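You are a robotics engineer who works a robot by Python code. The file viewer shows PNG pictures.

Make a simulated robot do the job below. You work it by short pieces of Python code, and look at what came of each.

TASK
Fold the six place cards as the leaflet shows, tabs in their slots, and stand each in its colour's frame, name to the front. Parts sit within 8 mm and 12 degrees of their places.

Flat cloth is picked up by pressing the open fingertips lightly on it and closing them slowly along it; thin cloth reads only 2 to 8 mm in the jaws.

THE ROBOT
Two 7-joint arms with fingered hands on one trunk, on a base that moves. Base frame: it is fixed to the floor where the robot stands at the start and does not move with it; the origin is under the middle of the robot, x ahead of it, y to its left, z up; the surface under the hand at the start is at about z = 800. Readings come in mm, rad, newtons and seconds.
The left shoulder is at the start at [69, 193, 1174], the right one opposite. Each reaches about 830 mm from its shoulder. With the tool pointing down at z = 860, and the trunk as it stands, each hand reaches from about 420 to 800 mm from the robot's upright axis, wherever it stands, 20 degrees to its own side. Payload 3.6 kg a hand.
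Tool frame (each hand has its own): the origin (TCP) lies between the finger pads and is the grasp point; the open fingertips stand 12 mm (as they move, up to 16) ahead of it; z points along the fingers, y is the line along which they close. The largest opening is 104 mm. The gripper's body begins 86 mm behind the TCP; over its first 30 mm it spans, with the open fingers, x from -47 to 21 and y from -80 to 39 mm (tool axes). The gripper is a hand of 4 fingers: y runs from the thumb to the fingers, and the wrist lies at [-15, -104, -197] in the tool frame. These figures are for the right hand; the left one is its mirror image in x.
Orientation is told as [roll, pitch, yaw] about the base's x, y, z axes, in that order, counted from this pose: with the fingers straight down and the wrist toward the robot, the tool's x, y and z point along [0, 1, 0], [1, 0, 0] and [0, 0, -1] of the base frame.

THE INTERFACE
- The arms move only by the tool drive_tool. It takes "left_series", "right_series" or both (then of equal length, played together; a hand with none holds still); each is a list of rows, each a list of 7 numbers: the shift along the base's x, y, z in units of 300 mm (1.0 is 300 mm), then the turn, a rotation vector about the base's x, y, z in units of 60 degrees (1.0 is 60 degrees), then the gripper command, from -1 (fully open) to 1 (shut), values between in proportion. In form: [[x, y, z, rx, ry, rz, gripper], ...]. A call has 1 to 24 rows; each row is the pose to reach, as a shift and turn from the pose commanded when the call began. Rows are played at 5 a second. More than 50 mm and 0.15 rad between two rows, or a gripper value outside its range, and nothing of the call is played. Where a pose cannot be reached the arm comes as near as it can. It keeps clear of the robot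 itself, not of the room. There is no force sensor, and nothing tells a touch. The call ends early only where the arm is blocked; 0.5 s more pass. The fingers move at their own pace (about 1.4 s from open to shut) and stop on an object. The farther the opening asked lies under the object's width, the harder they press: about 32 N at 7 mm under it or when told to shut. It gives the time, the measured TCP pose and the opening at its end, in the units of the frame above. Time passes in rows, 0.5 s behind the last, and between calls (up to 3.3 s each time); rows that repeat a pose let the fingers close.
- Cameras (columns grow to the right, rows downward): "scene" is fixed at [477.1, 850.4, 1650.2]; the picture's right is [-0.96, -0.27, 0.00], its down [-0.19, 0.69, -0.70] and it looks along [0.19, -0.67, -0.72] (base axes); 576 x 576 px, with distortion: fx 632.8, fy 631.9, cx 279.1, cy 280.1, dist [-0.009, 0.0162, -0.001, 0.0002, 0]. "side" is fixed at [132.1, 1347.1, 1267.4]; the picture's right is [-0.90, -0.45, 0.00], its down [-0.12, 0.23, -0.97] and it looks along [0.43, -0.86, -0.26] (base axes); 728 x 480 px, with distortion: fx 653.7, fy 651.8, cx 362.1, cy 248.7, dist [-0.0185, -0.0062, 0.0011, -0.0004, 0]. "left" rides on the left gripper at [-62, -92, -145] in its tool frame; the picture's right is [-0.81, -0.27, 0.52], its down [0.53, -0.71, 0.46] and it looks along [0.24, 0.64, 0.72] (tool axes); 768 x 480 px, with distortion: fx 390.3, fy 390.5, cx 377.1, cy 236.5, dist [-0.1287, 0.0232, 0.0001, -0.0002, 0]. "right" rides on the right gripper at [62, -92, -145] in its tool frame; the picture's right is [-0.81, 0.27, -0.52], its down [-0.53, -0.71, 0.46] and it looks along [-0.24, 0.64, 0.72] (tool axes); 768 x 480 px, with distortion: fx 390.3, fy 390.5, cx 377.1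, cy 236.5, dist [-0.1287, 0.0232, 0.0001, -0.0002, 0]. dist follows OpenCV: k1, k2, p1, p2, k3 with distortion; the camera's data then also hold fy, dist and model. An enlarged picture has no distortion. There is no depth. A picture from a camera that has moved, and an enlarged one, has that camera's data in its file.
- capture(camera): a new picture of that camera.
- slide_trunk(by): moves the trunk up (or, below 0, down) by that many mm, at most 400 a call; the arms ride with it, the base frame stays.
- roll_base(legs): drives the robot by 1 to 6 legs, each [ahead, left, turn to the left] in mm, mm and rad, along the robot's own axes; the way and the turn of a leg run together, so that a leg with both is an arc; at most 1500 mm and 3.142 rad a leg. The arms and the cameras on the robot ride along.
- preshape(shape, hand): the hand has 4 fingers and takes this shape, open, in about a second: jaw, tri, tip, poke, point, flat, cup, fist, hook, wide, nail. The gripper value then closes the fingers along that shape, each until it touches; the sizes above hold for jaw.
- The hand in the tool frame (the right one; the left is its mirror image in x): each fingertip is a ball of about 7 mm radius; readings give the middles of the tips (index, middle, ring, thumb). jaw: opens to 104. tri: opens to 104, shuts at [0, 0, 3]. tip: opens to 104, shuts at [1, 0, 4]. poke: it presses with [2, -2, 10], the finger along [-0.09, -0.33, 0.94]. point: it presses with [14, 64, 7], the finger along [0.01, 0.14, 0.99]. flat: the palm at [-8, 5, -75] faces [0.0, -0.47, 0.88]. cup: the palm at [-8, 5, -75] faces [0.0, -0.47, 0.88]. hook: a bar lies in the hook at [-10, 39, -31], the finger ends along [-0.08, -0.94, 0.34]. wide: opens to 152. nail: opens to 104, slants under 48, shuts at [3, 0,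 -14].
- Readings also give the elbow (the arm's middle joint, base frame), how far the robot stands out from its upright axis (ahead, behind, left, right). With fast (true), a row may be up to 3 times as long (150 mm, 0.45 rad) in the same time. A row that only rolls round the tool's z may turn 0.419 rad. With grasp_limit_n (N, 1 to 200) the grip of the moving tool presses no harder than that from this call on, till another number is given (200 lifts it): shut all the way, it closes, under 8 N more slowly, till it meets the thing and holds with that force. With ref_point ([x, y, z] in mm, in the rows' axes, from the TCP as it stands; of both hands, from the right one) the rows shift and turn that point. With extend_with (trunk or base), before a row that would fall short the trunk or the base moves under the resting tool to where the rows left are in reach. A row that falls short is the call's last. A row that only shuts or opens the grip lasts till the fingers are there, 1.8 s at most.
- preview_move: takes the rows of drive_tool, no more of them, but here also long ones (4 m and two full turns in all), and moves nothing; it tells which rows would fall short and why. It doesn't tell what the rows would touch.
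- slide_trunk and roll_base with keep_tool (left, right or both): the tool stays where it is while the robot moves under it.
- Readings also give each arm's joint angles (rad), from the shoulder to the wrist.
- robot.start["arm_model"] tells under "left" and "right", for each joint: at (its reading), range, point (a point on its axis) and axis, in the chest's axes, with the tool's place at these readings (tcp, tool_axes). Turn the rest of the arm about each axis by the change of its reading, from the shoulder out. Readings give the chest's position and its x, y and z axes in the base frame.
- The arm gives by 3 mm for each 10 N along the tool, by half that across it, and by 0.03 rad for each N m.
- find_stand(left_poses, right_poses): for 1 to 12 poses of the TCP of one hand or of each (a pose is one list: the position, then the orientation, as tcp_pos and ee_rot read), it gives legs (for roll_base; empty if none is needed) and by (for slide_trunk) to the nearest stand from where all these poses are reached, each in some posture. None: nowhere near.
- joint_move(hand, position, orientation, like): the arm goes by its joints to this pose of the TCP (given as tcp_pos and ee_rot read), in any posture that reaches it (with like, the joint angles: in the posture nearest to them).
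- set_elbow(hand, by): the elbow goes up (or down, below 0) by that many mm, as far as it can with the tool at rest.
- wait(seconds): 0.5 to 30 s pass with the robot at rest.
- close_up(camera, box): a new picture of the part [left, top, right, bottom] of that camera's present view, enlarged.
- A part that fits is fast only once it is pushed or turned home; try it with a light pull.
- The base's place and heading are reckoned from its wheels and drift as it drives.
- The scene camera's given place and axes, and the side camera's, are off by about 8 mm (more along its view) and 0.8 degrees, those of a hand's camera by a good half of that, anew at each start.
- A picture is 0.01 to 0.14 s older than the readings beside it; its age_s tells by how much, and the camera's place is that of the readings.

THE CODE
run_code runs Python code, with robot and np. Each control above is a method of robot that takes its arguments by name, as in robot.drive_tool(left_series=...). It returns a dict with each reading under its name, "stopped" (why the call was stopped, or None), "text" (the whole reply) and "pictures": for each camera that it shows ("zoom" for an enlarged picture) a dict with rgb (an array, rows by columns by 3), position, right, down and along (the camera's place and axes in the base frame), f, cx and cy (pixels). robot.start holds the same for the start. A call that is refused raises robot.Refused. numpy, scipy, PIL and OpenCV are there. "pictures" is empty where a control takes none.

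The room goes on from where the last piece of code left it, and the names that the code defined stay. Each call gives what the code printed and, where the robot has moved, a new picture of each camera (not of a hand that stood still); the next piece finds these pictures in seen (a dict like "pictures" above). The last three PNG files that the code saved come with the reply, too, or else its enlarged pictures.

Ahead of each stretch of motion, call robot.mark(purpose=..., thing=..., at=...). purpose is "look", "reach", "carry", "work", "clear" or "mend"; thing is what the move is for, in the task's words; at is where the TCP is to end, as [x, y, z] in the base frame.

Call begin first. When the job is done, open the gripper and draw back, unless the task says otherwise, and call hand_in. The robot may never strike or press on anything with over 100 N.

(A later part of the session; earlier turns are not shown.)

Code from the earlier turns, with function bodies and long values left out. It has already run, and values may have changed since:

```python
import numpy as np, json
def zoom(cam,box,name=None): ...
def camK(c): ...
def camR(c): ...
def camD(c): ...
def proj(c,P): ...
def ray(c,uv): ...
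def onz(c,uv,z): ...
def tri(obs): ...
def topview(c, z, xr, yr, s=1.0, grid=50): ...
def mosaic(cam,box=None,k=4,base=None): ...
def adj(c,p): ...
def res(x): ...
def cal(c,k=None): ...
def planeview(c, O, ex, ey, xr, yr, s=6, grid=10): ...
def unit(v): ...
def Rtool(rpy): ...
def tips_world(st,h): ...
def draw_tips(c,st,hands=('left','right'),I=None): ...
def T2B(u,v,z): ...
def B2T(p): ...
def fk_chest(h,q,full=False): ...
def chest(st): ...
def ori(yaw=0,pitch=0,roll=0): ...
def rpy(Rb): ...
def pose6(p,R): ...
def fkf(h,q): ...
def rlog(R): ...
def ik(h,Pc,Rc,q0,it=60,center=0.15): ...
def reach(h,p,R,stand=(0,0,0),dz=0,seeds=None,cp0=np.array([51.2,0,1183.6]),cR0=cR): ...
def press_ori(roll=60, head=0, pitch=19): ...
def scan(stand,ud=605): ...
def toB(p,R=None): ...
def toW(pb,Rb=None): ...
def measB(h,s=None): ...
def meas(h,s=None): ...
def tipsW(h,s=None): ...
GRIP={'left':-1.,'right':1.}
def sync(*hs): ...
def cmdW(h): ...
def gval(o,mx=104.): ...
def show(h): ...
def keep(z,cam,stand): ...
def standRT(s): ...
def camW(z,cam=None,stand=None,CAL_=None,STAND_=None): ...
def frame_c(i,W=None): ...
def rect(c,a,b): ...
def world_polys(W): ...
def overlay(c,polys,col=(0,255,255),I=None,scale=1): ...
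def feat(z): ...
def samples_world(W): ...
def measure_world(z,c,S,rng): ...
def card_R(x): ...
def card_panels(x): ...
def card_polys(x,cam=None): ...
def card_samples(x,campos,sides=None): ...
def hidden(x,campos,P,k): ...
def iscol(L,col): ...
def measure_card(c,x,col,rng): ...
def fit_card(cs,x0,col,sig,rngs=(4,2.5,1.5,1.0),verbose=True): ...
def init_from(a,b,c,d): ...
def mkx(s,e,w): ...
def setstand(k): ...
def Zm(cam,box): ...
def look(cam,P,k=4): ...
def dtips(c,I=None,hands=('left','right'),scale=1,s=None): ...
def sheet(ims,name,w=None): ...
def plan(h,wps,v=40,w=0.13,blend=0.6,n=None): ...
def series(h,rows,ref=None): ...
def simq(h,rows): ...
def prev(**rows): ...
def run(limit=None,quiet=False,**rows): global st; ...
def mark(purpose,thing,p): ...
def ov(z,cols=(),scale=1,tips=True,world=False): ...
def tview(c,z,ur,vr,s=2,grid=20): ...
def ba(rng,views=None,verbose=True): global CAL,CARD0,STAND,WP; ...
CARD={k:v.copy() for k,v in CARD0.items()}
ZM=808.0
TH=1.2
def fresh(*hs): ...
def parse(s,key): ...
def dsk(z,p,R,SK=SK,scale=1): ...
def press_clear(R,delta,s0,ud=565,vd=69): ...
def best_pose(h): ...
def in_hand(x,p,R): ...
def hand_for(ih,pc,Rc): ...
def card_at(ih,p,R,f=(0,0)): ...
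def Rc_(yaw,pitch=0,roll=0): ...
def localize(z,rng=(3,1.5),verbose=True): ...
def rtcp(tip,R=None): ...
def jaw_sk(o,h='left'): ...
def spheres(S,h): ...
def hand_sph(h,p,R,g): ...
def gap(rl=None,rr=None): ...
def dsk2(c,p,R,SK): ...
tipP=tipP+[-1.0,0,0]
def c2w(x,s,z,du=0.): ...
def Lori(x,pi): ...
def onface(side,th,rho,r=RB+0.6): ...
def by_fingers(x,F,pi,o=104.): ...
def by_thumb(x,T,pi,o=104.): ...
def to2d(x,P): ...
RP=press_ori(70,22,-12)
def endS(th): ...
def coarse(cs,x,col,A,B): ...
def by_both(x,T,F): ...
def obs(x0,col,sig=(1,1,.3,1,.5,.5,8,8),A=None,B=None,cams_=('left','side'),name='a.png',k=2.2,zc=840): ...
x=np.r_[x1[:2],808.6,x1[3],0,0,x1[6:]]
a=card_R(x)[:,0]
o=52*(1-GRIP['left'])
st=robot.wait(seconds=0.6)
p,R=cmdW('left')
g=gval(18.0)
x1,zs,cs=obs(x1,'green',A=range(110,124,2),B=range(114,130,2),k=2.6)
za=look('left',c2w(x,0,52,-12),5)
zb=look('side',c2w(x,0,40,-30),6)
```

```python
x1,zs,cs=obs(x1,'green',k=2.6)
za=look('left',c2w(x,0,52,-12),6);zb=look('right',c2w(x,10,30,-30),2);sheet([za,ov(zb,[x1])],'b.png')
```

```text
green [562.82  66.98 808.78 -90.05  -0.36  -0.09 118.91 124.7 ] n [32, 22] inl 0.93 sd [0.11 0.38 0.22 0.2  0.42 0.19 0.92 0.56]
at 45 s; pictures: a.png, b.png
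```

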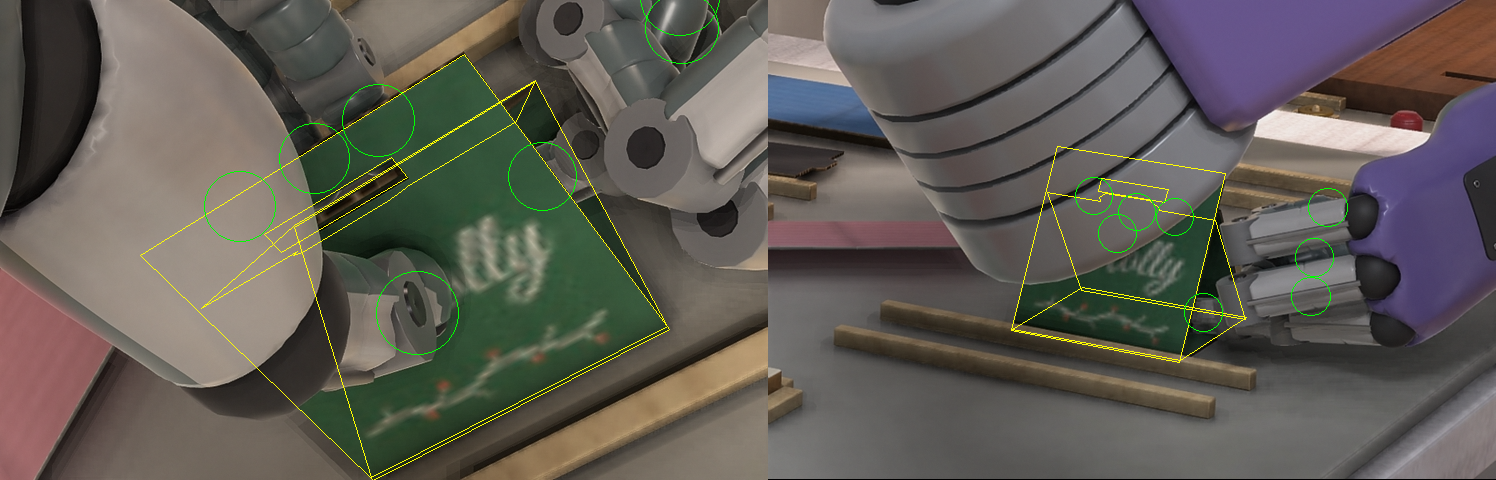

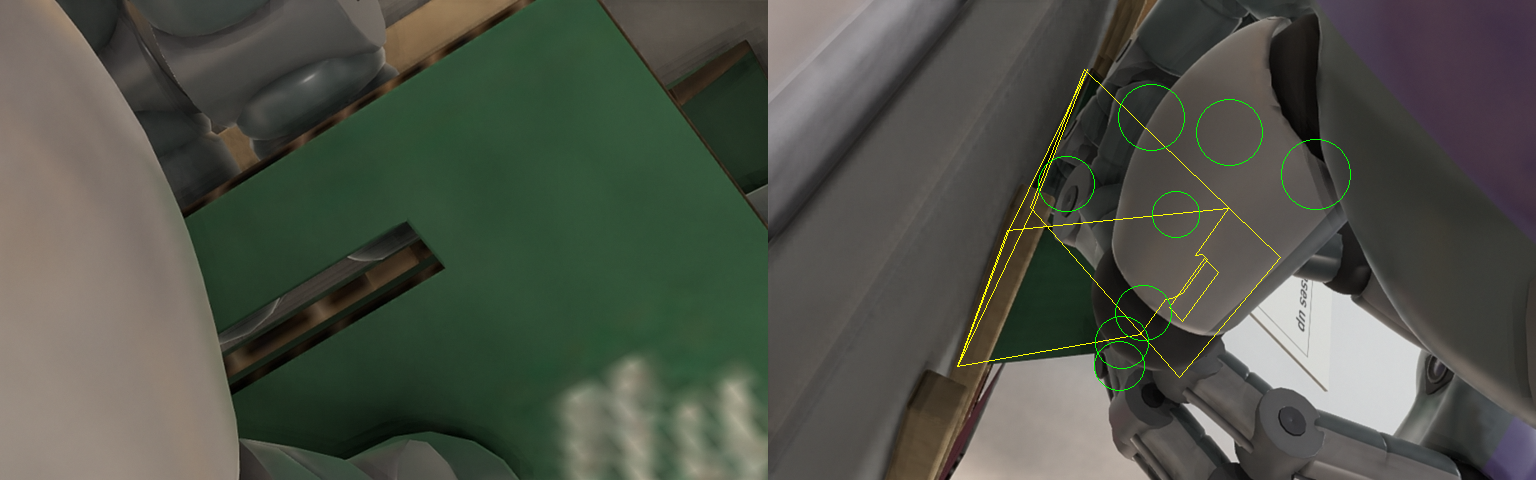

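```python
p,R=cmdW('left');g=gval(12.0)
run(left=[(p+1*a,R,g),(p+2*a,R,g)]);st=robot.wait(seconds=1.0);print(st['time_s'],st['left_opening'],st['left_fingertips']);fresh();print(to2d(x,tipsW('left')))
x1,zs,cs=obs(x1,'green',k=2.6)
za=look('left',c2w(x,0,52,-12),6);zb=look('right',c2w(x,10,30,-30),2);sheet([za,ov(zb,[x1])],'b.png')
```

```text
left tcp [559.6  65.9 852.8] dev [-0.1  0.1  0. ] [-0.04  0.    0.09] open 19.0 q [1.36, 0.51, -1.098, 1.88, 1.255, -1.267, -0.424]
47.4 16.0 [[-5.9, 14.6, 4.0], [11.3, 14.1, 2.4], [28.0, 11.3, 0.1], [-1.0, -14.8, 3.4]]
[[ 17.39  41.04]
 [ 16.97  42.69]
 [ 14.28  45.15]
 [-11.94  43.09]]
green [562.88  67.55 808.63 -89.95  -0.62  -0.22 120.92 123.99] n [35, 20] inl 0.89 sd [0.11 0.44 0.36 0.19 0.52 0.19 1.02 0.58]
at 47 s; pictures: scene, left, side, a.png, b.png
```

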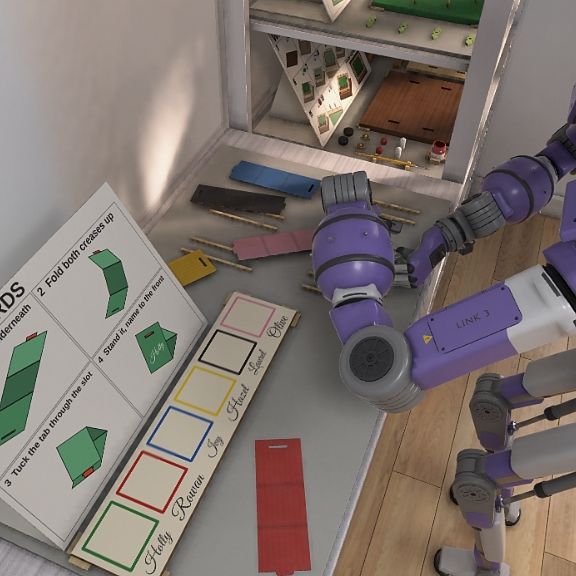

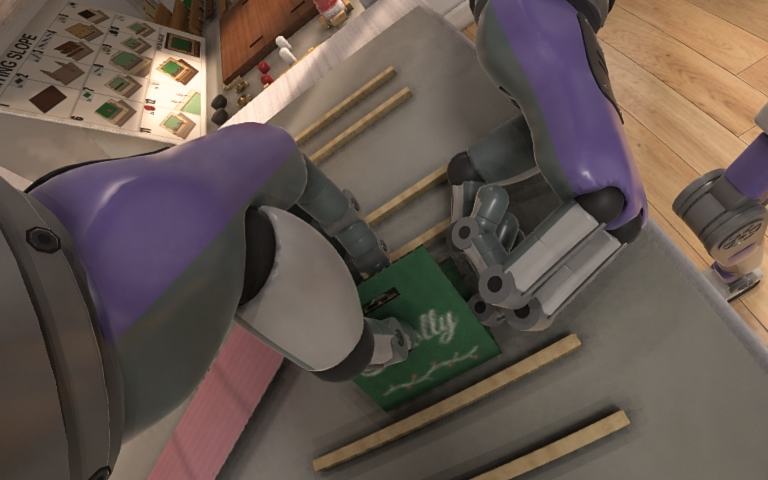

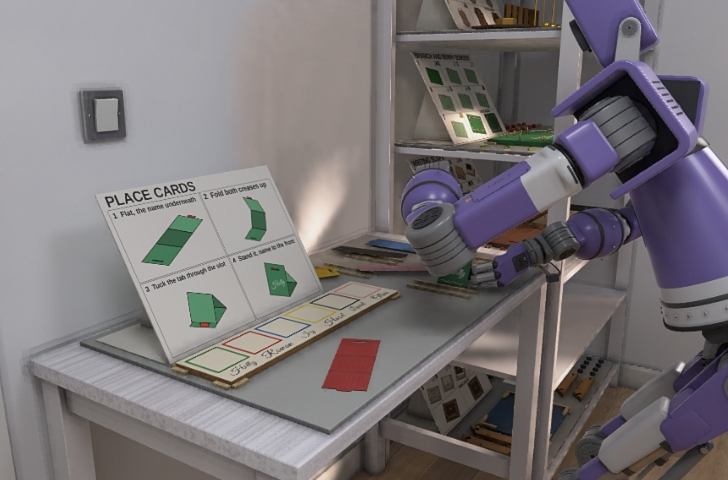

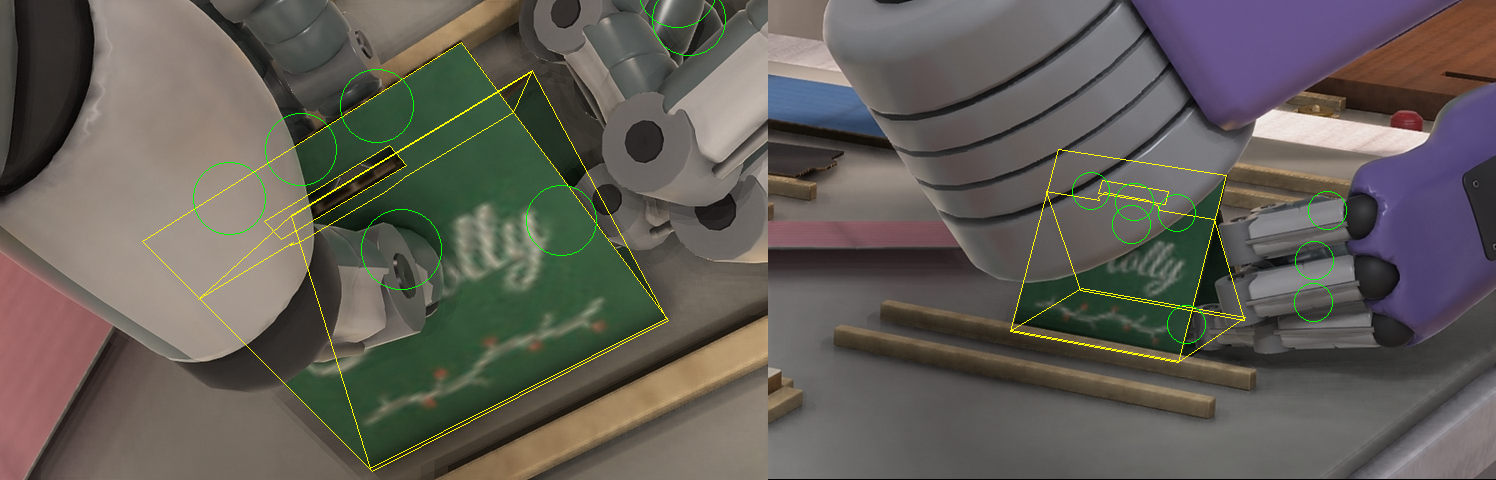

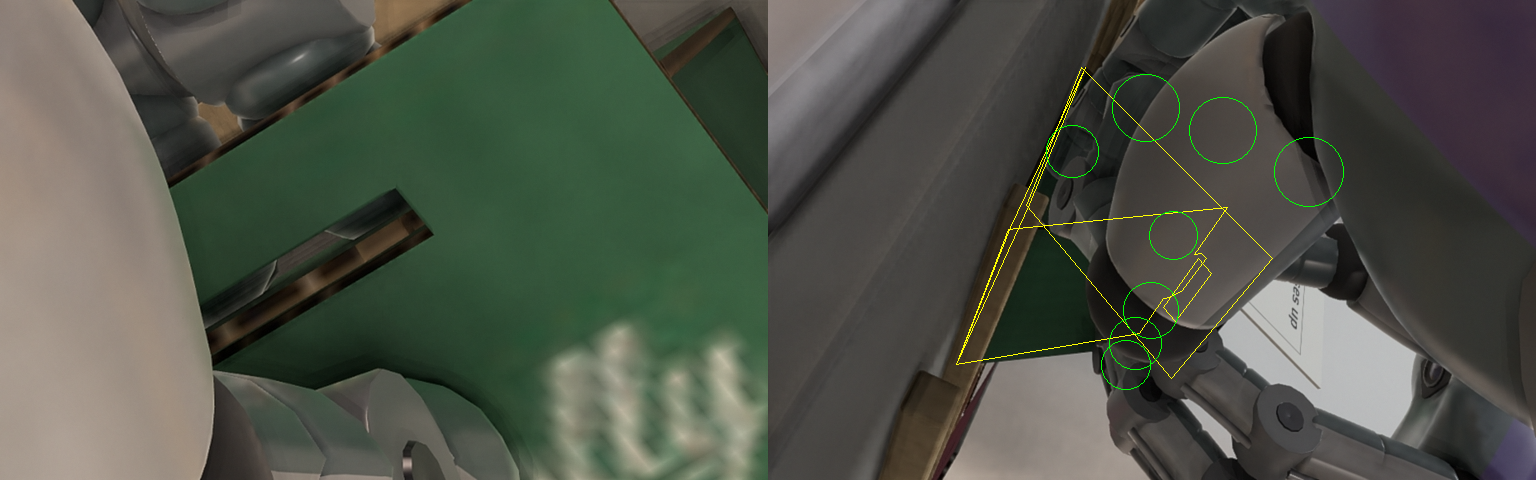

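```python
print(st['right_fingertips'],tipsW('right')[0])
p,R=cmdW('left')
mark('work','green place card (check that the tab holds)',p)
run(left=[(p,R,gval(27))]);st=robot.wait(seconds=0.5);print(st['time_s'],st['left_opening'],st['left_fingertips']);fresh();print(to2d(x,tipsW('left')),st['right_fingertips'][0])
x1,zs,cs=obs(x1,'green',A=range(108,124,2),B=range(110,128,2),k=2.6)
za=look('left',c2w(x,0,52,-12),6);zb=look('right',c2w(x,10,30,-30),2);sheet([za,ov(zb,[x1])],'b.png')
```

```text
[[1.6, 7.3, 4.0], [-9.0, -2.4, -47.0], [-25.1, -7.1, -56.0], [7.0, -4.0, -41.4]] [537.27  73.56 815.38]
left tcp [559.7  65.8 852.5] dev [ 0.  -0.  -0.3] [ 0.01 -0.    0.09] open 26.9 q [1.36, 0.51, -1.1, 1.88, 1.255, -1.265, -0.424]
49.4 26.9 [[-6.1, 20.0, 4.2], [11.1, 20.1, 3.4], [27.2, 21.3, 0.7], [0.4, -21.0, 3.1]]
[[ 21.67  39.61]
 [ 21.79  40.4 ]
 [ 23.1   43.03]
 [-19.23  42.74]] [3.8, -7.4, 0.9]
green [562.77  67.26 808.62 -89.78  -0.69  -0.31 121.2  124.2 ] n [34, 22] inl 0.93 sd [0.11 0.4  0.22 0.21 0.43 0.19 1.01 0.51]
at 49 s; pictures: scene, left, side, a.png, b.png
```

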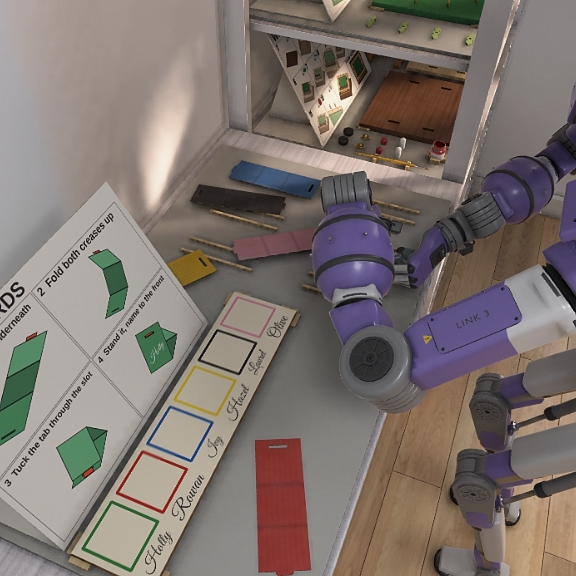

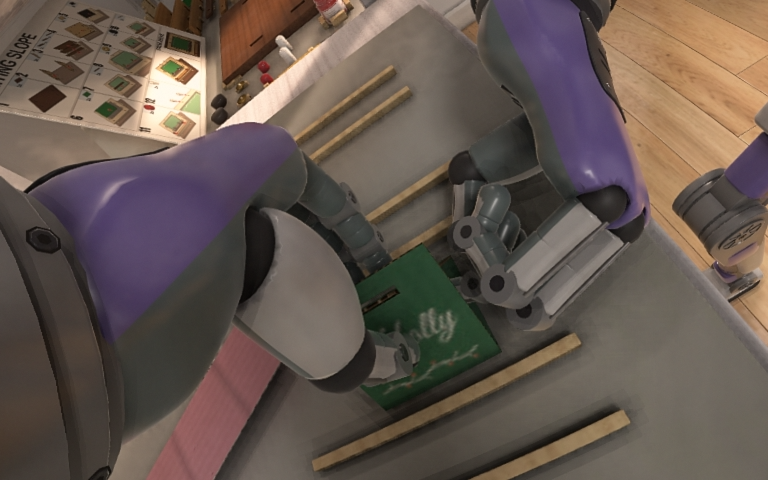

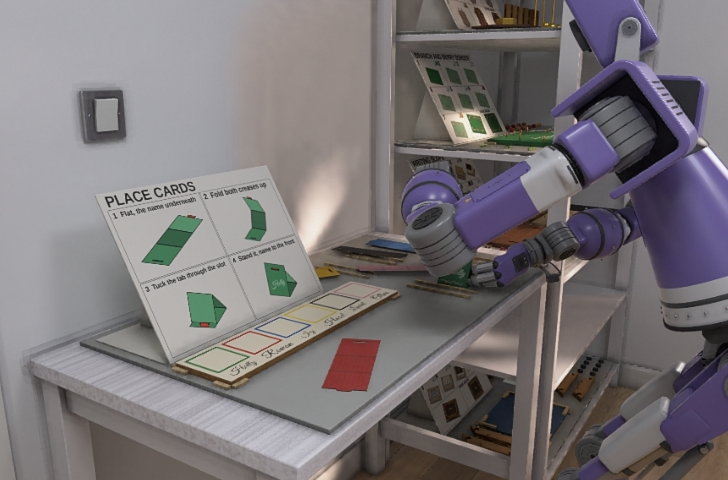

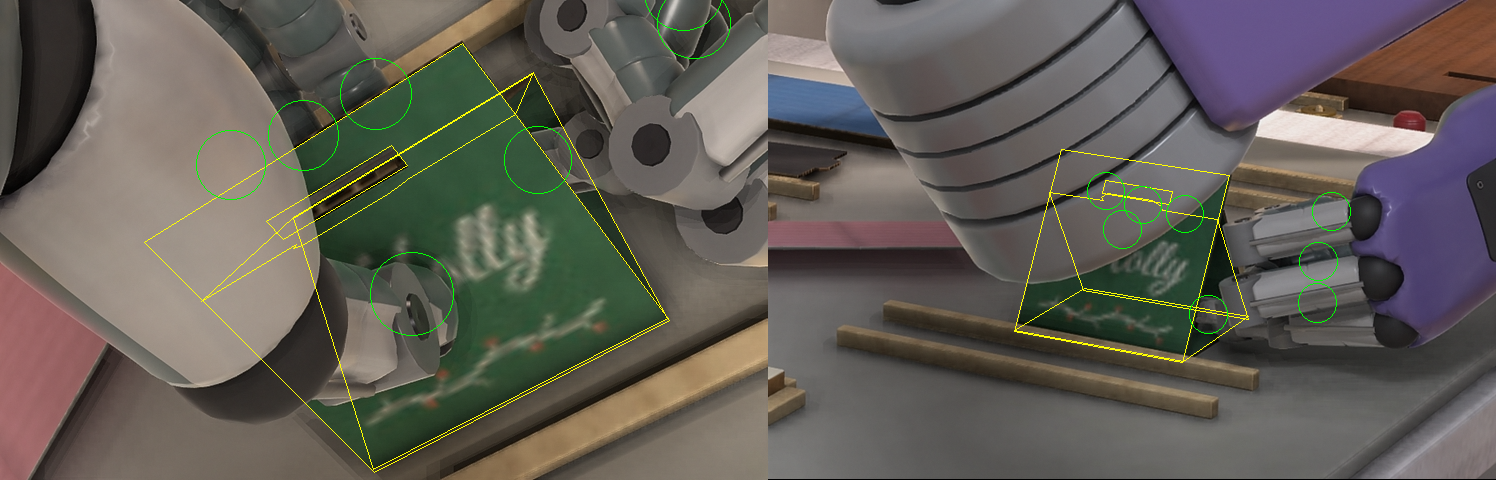

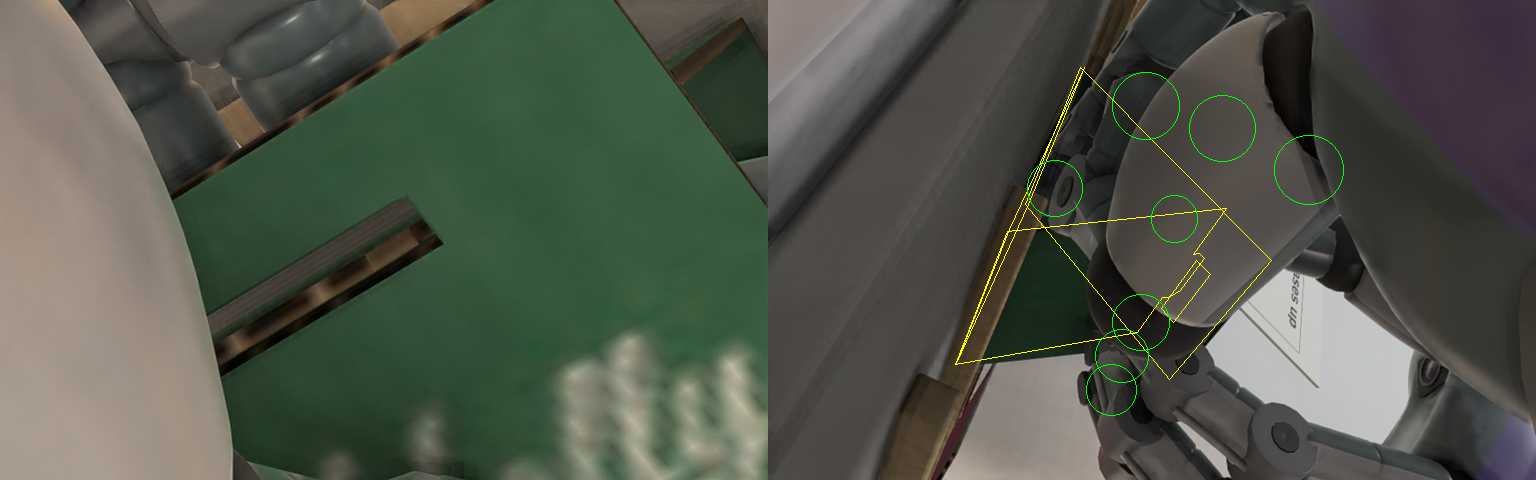

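```python
p,R=cmdW('left')
mark('reach','green place card (folded)',p)
run(left=[(p,R,gval(12))]);print(st['left_fingertips'])
RW=press_ori(60,10,-5);PW=rtcp([565,-100,865],RW)
rr=plan('right',[(rtcp(tipP+[-1,0,7]),RP,None,4),(rtcp(tipP+[-22,-2,12]),RP,None,12),(rtcp(tipP+[-26,-40,30]),RP,None,25),(rtcp(tipP+[-10,-110,48]),RW,None),(PW,RW,None)],v=30)
print(gap(None,rr));prev(right=rr)
```

```text
left tcp [559.6  65.7 852.8] dev [-0.1 -0.1  0. ] [ 0.01 -0.    0.09] open 16.4 q [1.36, 0.51, -1.098, 1.88, 1.255, -1.265, -0.424]
[[-6.8, 14.0, 3.7], [11.5, 14.7, 3.1], [27.8, 12.1, 0.5], [0.7, -15.1, 2.6]]
[27, 25, 24, 29, 30, 33, 38, 35, 45, 61, 77, 81]
sim right: err 0.0 margin (np.float64(0.07), 4) q [ 0.46  1.39 -0.67  2.3   0.06 -0.13 -0.35] elbow [ 231. -410. 1101.]
12 rows: every row is in reach | right fingertips at the last pose, as now bent (base frame): [[551.0, -165.0, 866.0], [515.0, -163.0, 900.0], [516.0, -166.0, 918.0], [513.0, -164.0, 884.0]]
at 50 s; pictures: scene, left, side
```

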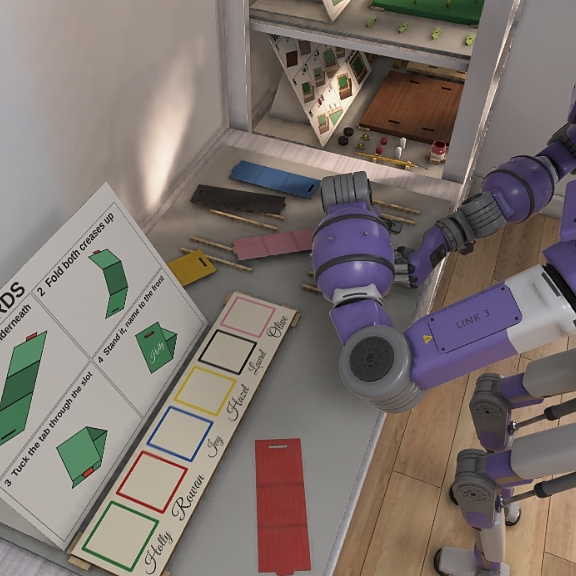

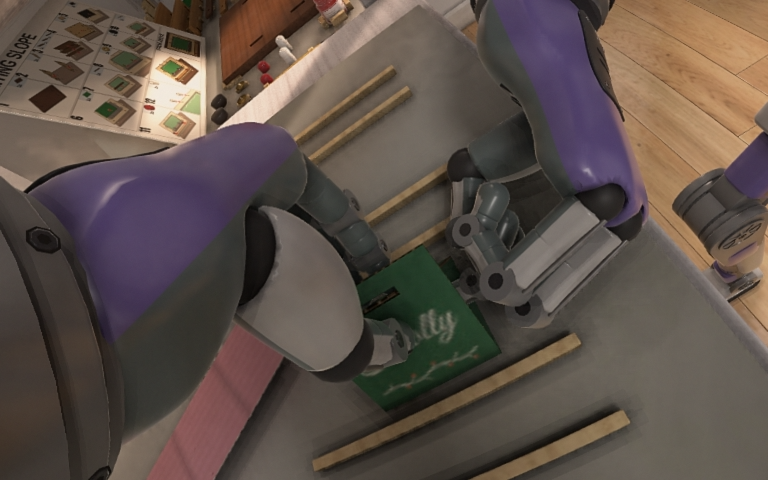

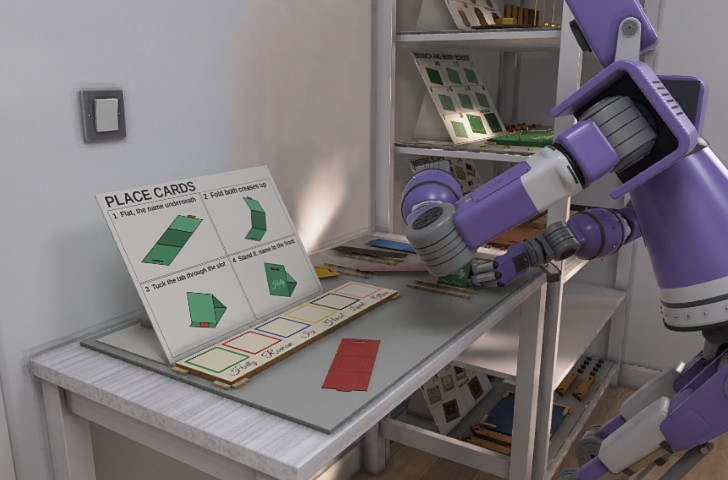

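```python
p,R=cmdW('left');xg=np.r_[x1[:2],808.6,x1[3],0,0,121,123]
IH=in_hand(xg,p,R)
rl=[(p,R,GRIP['left'])]*7+plan('left',[(p+[0,0,25],None,None,9)])
mark('carry','green place card (folded)',p+[0,0,25])
run(left=rl,right=rr);fresh();print(st['left_fingertips'],st['right_fingertips'][0])
x1,zs,cs=obs(card_at(IH,*cmdW('left'),f=(121,123)),'green',sig=(3,3,3,3,5,5,1,1),k=2.0,zc=860)
```

```text
left tcp [560.2  66.  876.5] dev [ 0.5  0.1 -1.3] [ 0.01 -0.    0.09] open 15.7 q [1.398, 0.508, -1.075, 1.909, 1.285, -1.309, -0.387]
right tcp [ 563.7 -101.6  869.6] dev [-0.  -0.9  0.8] [0.26 0.02 0.02] open 0.1 q [0.428, 1.401, -0.635, 2.307, 0.049, -0.12, -0.333]
[[-5.8, 12.7, 3.6], [10.4, 12.7, 2.1], [27.6, 10.8, 0.0], [0.7, -15.1, 2.6]] [1.6, -0.8, 3.6]
green [563.11  68.56 833.25 -88.08   0.4    0.63 121.64 119.46] n [36, 32] inl 0.9 sd [0.11 0.4  0.26 0.2  0.52 0.2  1.05 0.93]
at 53 s; pictures: scene, right, left, side, a.png
```

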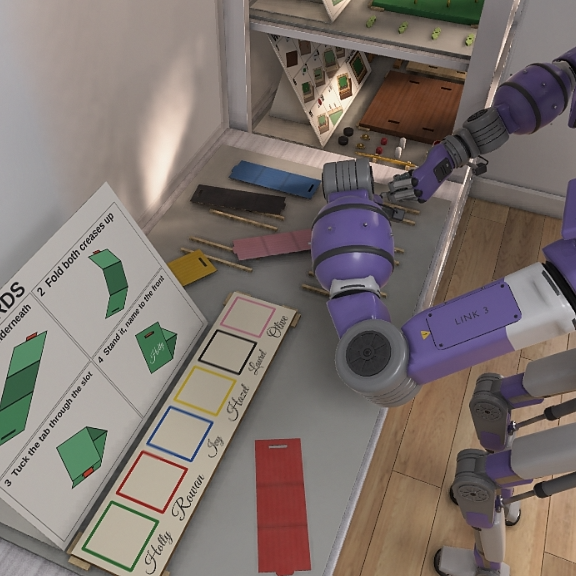

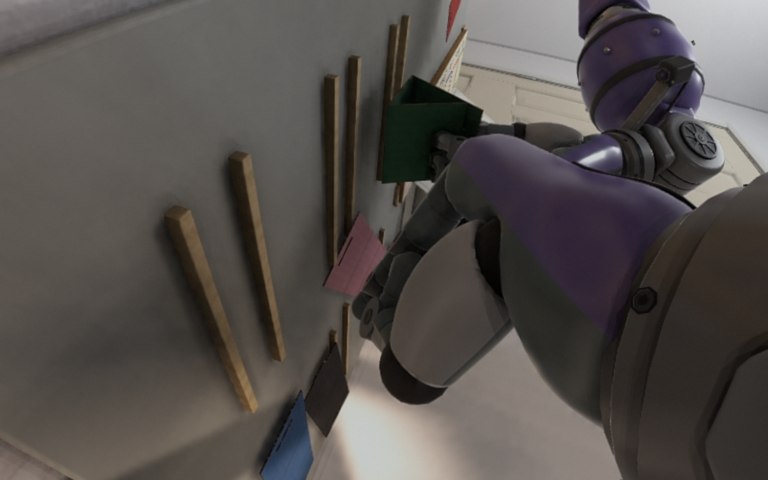

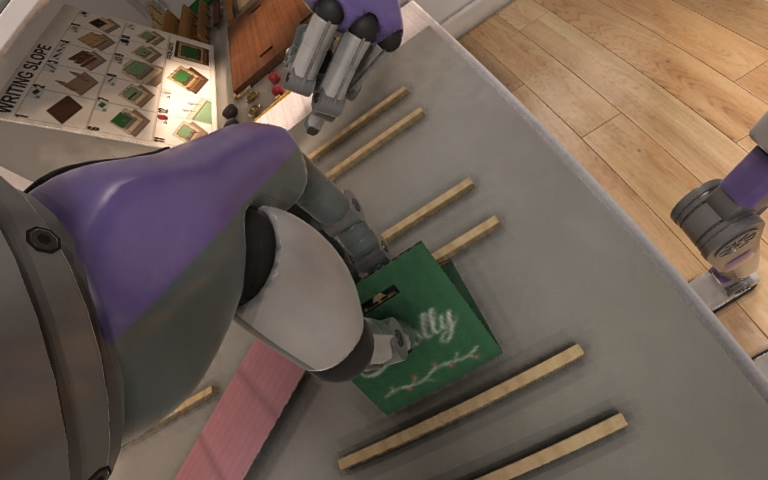

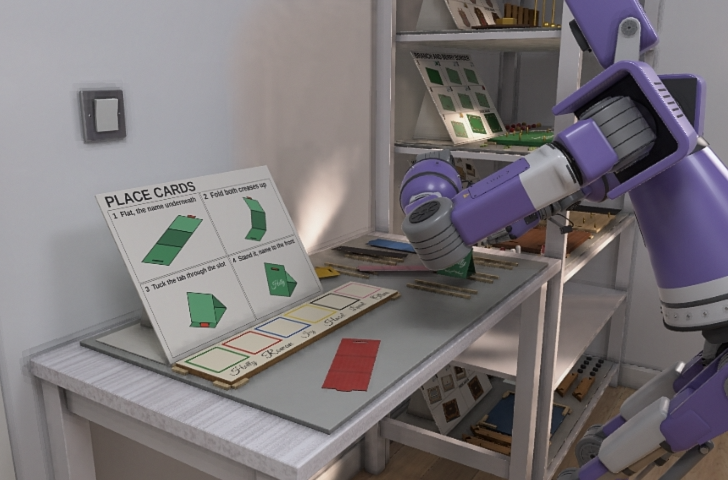

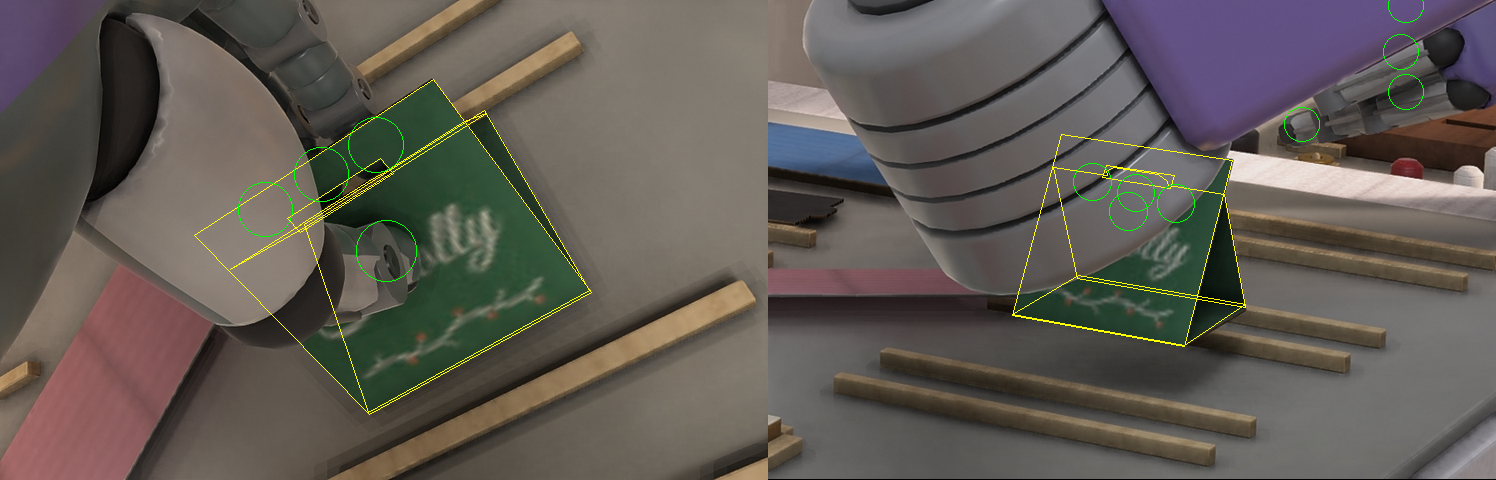

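```python
FR={k:i for i,k in enumerate(['pink','black','yellow','blue','red','green'])}
IH=in_hand(x1,*cmdW('left'))
def frame_goal(col): return frame_c(FR[col])+[0,0,TH/2]
pf,Rf=hand_for(IH,frame_goal('green'),Rc_(0));print(pf,np.degrees(rpy(Rf)))
p,R=cmdW('left')
rows=plan('left',[(p+[10,60,35],ori(-80,-3),None),([665,560,915],ori(-12,-3),None),(pf+[0,0,32],Rf,None,35),(pf+[0,0,12],Rf,None,14)],v=42,w=0.12)
prev(left=rows)
mark('carry','green place card',pf)
run(left=rows);fresh();show('left')
x1,zs,cs=obs(card_at(IH,*cmdW('left'),f=(121.3,119.7)),'green',sig=(4,4,3,3,3,3,.5,.5),k=1.6,zc=850,cams_=('left','side','scene'))
```

```text
[704.9  663.32 865.39] [-0.61  2.6  -2.04]
sim left: err 0.0 margin (np.float64(0.46), 4) q [ 1.42  1.06 -0.69  0.78  1.45 -1.04 -0.53] elbow [ 358.  543. 1092.]
19 rows: every row is in reach | left fingertips at the last pose, as now bent (base frame): [[785.0, 577.0, 872.0], [787.0, 594.0, 873.0], [788.0, 611.0, 876.0], [758.0, 587.0, 874.0]]
left tcp [704.6 662.7 874.9] dev [-0.3 -0.6 -2.5] [ 0.32 -0.09 -0.09] open 15.4 q [1.4, 1.068, -0.677, 0.798, 1.443, -1.035, -0.525]
left tcp [706.1 663.8 875.7] dev [ 1.2  0.5 -1.6] [ 0.28 -0.23 -0.11] open 15.4 q [1.4, 1.068, -0.677, 0.798, 1.443, -1.035, -0.525]
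green [703.98 663.58 831.25  -0.22   2.6   -0.76 120.21 121.35] n [36, 56, 22] inl 0.89 sd [0.16 0.1  0.14 0.15 0.3  0.15 0.32 0.21]
at 58 s; pictures: scene, left, side
```

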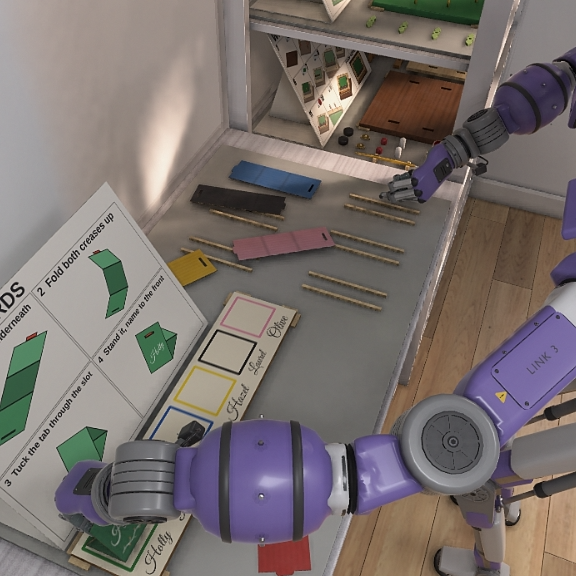

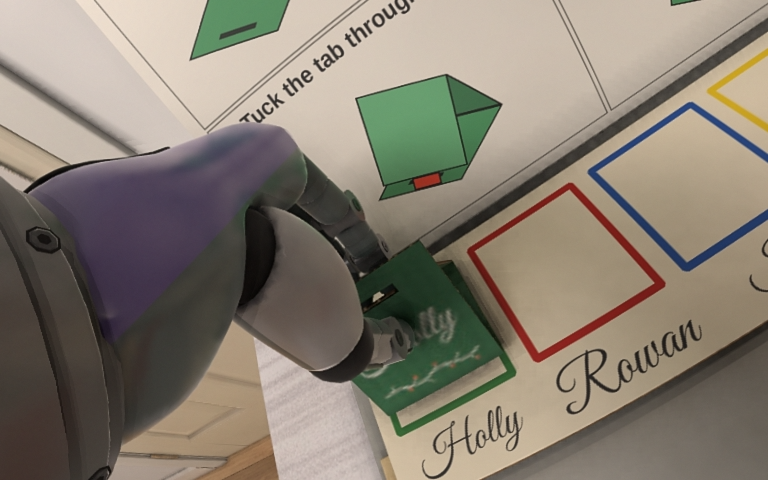

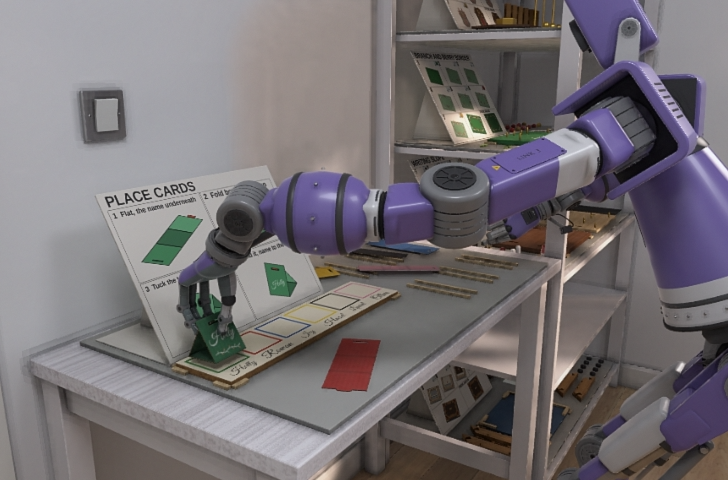

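```python
IH=in_hand(x1,*cmdW('left'))
pf,Rf=hand_for(IH,frame_goal('green')+[0,0,-0.3],Rc_(0))
mark('carry','green place card',pf)
run(left=plan('left',[(pf+[0,0,4],Rf,None,8),(pf,Rf,None,4)]))
mark('clear','green place card',pf+[0,0,50])
run(left=[(pf,Rf,gval(46))])
x=CARD['red'];a=card_R(x)[:,0]
pd=x[:3]-27*a;pd[2]=ZM+TH+11.5;Rd=ori(x[3]-180,-1)
rows=plan('left',[(pf+[-3,0,42],Rf,None,22),([620,600,915],ori(-30),gval(75)),(pd+[0,0,40],Rd,gval(90),35),(pd+[0,0,10],Rd,None,14)],v=38)
prev(left=rows)
```

```text
left tcp [702.1 666.  865.9] dev [ 0.7  0.5 -0.7] [-0.    0.03 -0.12] open 12.3 q [1.316, 1.098, -0.651, 0.855, 1.48, -0.96, -0.518]
left tcp [701.1 665.5 866.2] dev [-0.3  0.  -0.4] [ 0.    0.15 -0.12] open 45.3 q [1.316, 1.096, -0.651, 0.853, 1.48, -0.96, -0.52]
sim left: err 0.0 margin (np.float64(0.64), 5) q [ 0.7   1.5  -0.61  1.54  2.19 -1.   -1.45] elbow [ 241.  589. 1141.]
15 rows: every row is in reach | left fingertips at the last pose, as now bent (base frame): [[593.0, 428.0, 825.0], [610.0, 434.0, 826.0], [625.0, 439.0, 829.0], [579.0, 488.0, 828.0]]
at 60 s; pictures: scene, left, side
```

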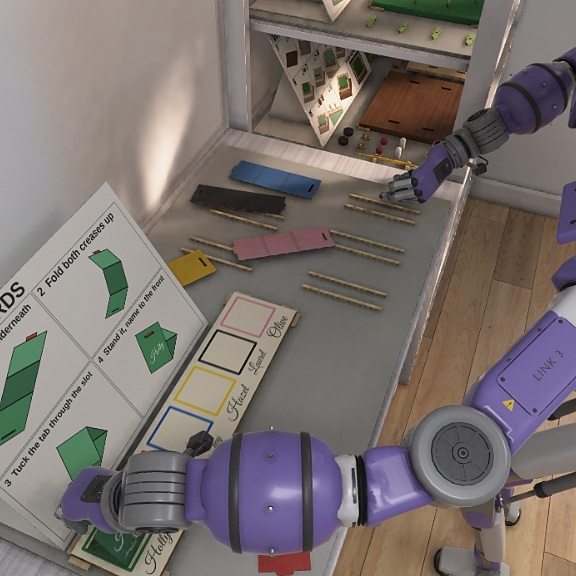

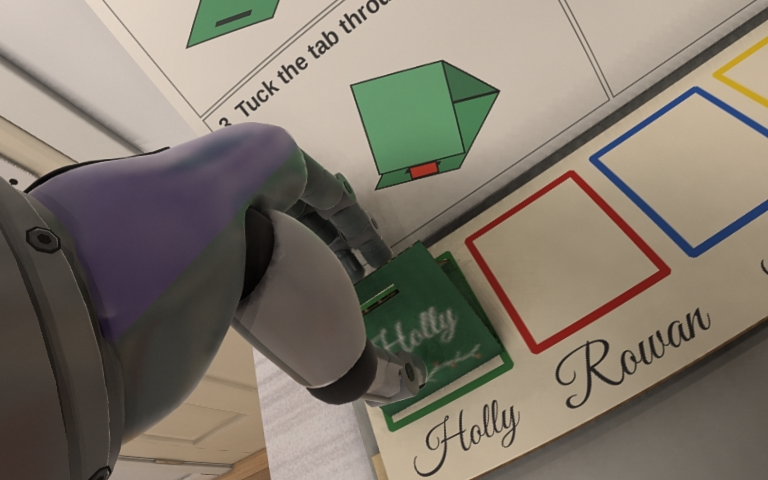

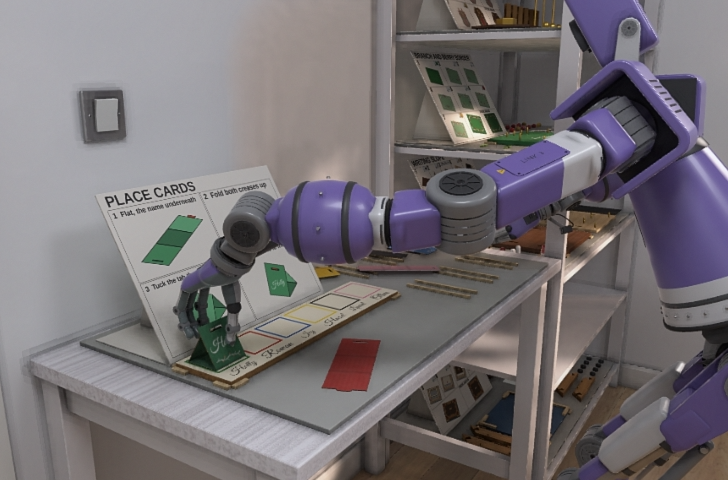

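```python
rows=plan('left',[(pf+[-3,0,52],Rf,None,22),([620,600,925],ori(-30),gval(75)),(pd+[0,0,40],Rd,gval(90),35),(pd+[0,0,9],Rd,None,14)],v=38)
print([ (round(r[0][0]),round(r[0][2])) for r in rows[:8]])
xe=np.array([477,492,808.6,165,0,0,0,0]);pe=xe[:3]-27*card_R(xe)[:,0];pe[2]=pd[2];Re=ori(165-180,-1)
print(simq('left',rows+[(pd*(1-f)+pe*f,ori(-65+50*f,-1),0) for f in np.linspace(0,1,6)]))
mark('reach','red place card',pd)
run(left=rows);fresh();show('left');print(st['left_fingertips'])
z2=look('side',frame_goal('green')+[0,0,25],5);z3=look('scene',frame_goal('green')+[0,0,25],5)
CARD['green']=fit_card([camW(z2),camW(z3)],np.r_[frame_goal('green'),0,0,0,121,120],'green',(4,4,.5,3,.5,.5,2,2))
print(CARD['green'][:3]-frame_goal('green'))
sheet([ov(z2,['green']),ov(z3,[],tips=False)],'a.png')
z1=look('left',pd,1.5);z4=look('side',pd,6);sheet([ov(z1,['red']),ov(z4,['red'])],'b.png')
```

```text
[(701, 872), (700, 890), (698, 911), (684, 920), (664, 921), (643, 923), (623, 923), (604, 913)]
sim left: err 0.0 margin (np.float64(0.42), 4) q [ 0.01  2.06 -0.57  2.09  2.24  0.24 -0.51] elbow [ 292.  562. 1282.]
left tcp [535.1 517.8 829.1] dev [-0.8 -0.9 -0.6] [ 0.1  -0.01  0.06] open 90.8 q [0.791, 1.511, -0.714, 1.545, 2.208, -0.977, -1.461]
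left tcp [536.3 517.6 829.2] dev [ 0.4 -1.1 -0.5] [-0.12 -0.2   0.02] open 90.8 q [0.791, 1.511, -0.714, 1.545, 2.208, -0.977, -1.461]
[[-5.8, 51.5, 4.3], [10.7, 52.4, 3.9], [27.3, 53.1, 0.2], [0.6, -53.4, 2.8]]
green [703.28 665.66 820.56   1.36  -0.11  -0.02 119.41 121.37] n [66, 62] inl 0.93 sd [0.15 0.07 0.09 0.1  0.17 0.1  0.21 0.15]
[ 0.68 -0.68 -0.24]
at 64 s; pictures: scene, left, side, a.png, b.png
```

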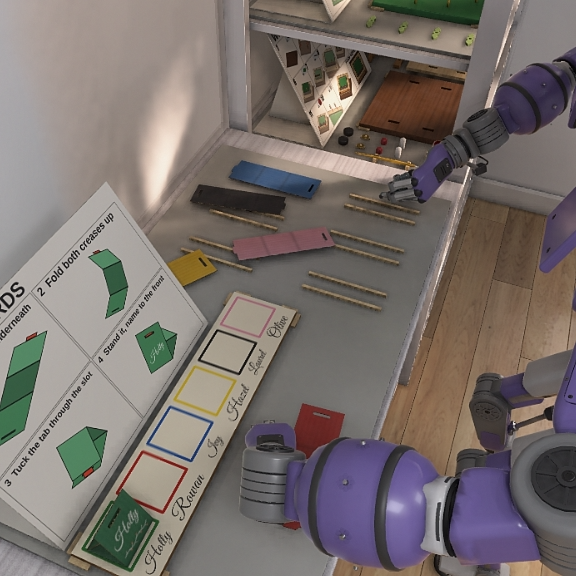

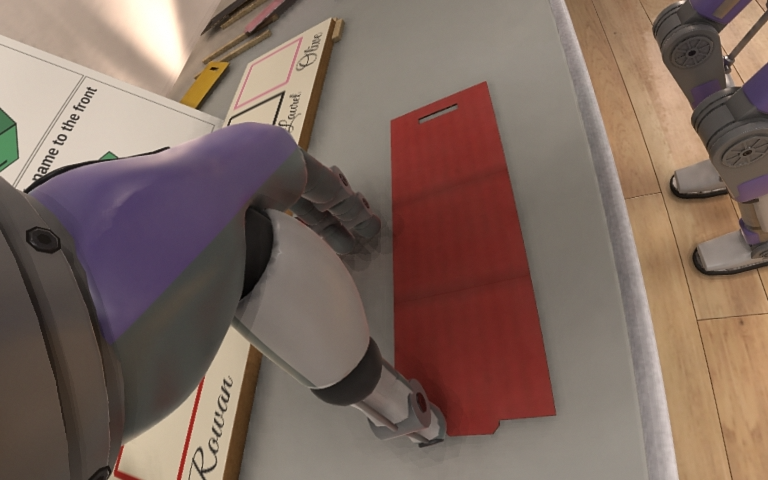

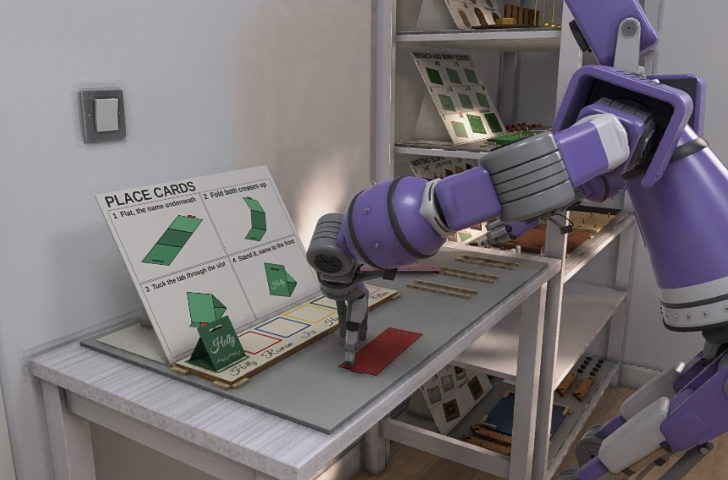

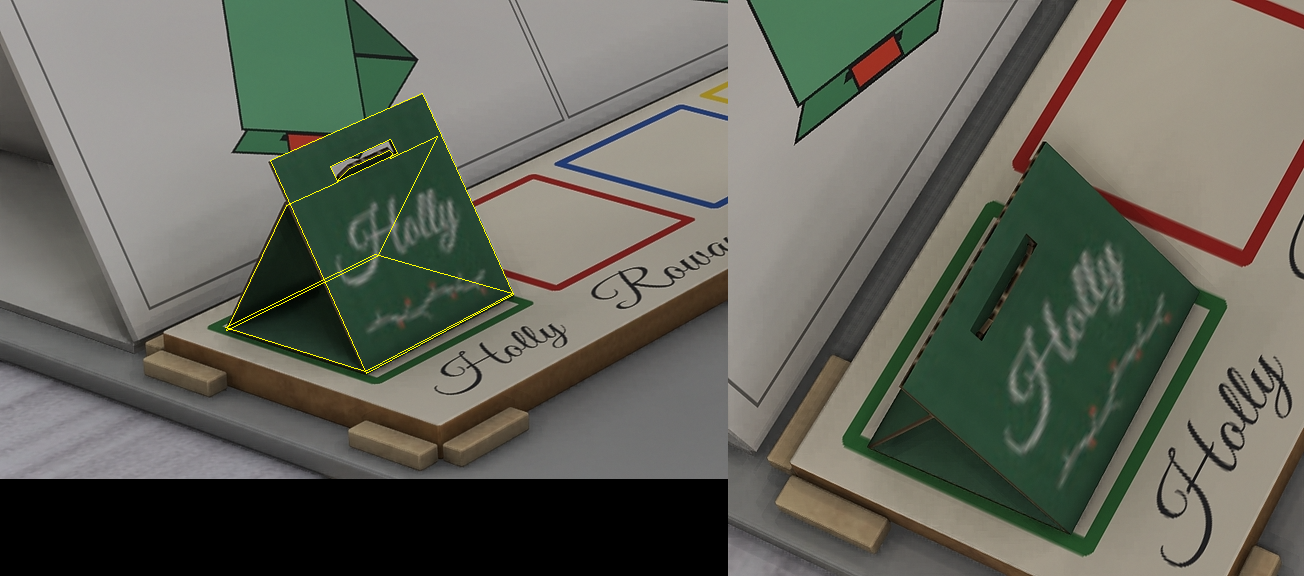

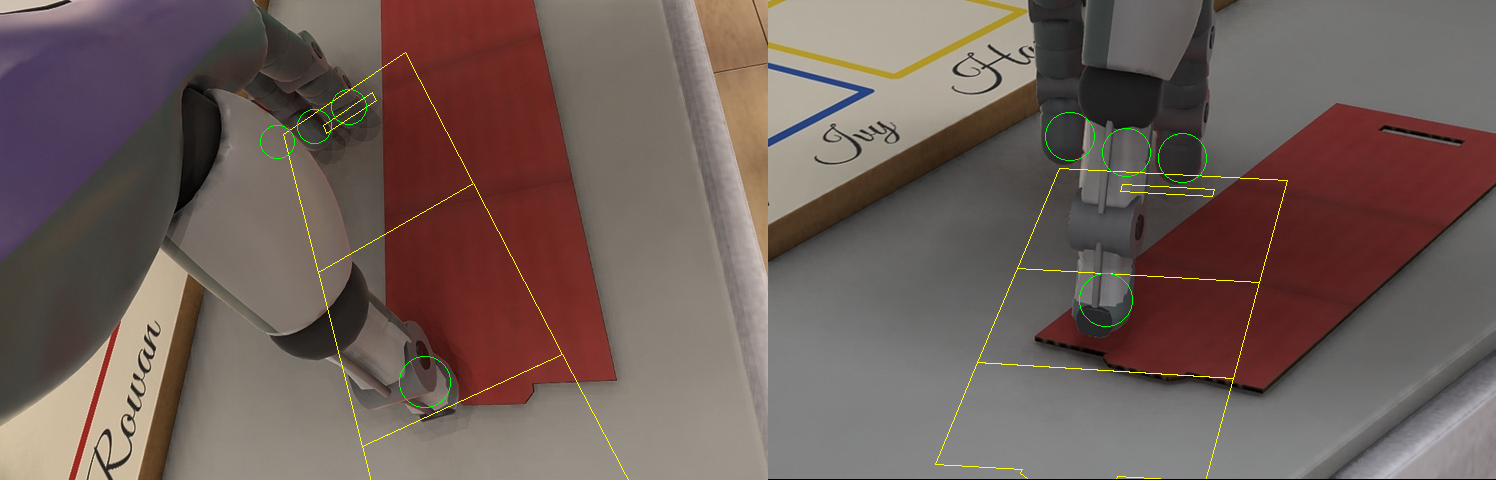

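```python
zl=look('left',[500,480,809],1.0);zs_=look('side',[500,480,809],4);zc_=look('scene',[500,420,809],4)
cl=localize(zl);c=camW(seen['left'],'left',1)
P=onz(c,[(391,121),(486,82),(555,415)],809.2);print(P)
e=unit(P[2]-P[1]);ctr=(P[0]+P[1])/2+102*e
CARD['red']=fit_card([cl,camW(zs_),camW(zc_)],np.r_[ctr[:2],808.6,np.degrees(np.arctan2(e[1],e[0])),0,0,0,0],'red',(5,5,.3,4,.2,.2,.3,.3))
zo=[look('scene',[800,20,812],3),look('side',[800,20,812],3.5)]
for k in('pink','black','blue','yellow'):
    y=fit_card([camW(z) for z in zo],CARD[k],k,(3,3,.3,2,.2,.2,.1,.1),verbose=False);print(k,(y-CARD[k])[:4].round(1))
sheet([ov(zl,['red']),ov(zo[0],['pink','black','blue','yellow'])],'a.png')
```

```text
localize left 126 [ 1.4 -0.7 -0.1] [-0.24 -0.05  0.28]
[[554.01 379.37 809.2 ]
 [487.   373.24 809.2 ]
 [468.33 561.64 809.2 ]]
red [512.07 476.37 809.24  95.5   -0.15   0.26   0.25   1.  ] n [82, 82, 34] inl 0.89 sd [0.08 0.16 0.14 0.06 0.23 0.13 0.36 0.43]
pink [ 0.1 -0.4 -0.2  0. ]
black [-0.  -0.9  0.   0. ]
blue [ 0.5 -0.3  0.1  0.2]
yellow [-0.3 -0.3 -0.   0.3]
at 64 s; pictures: a.png
```

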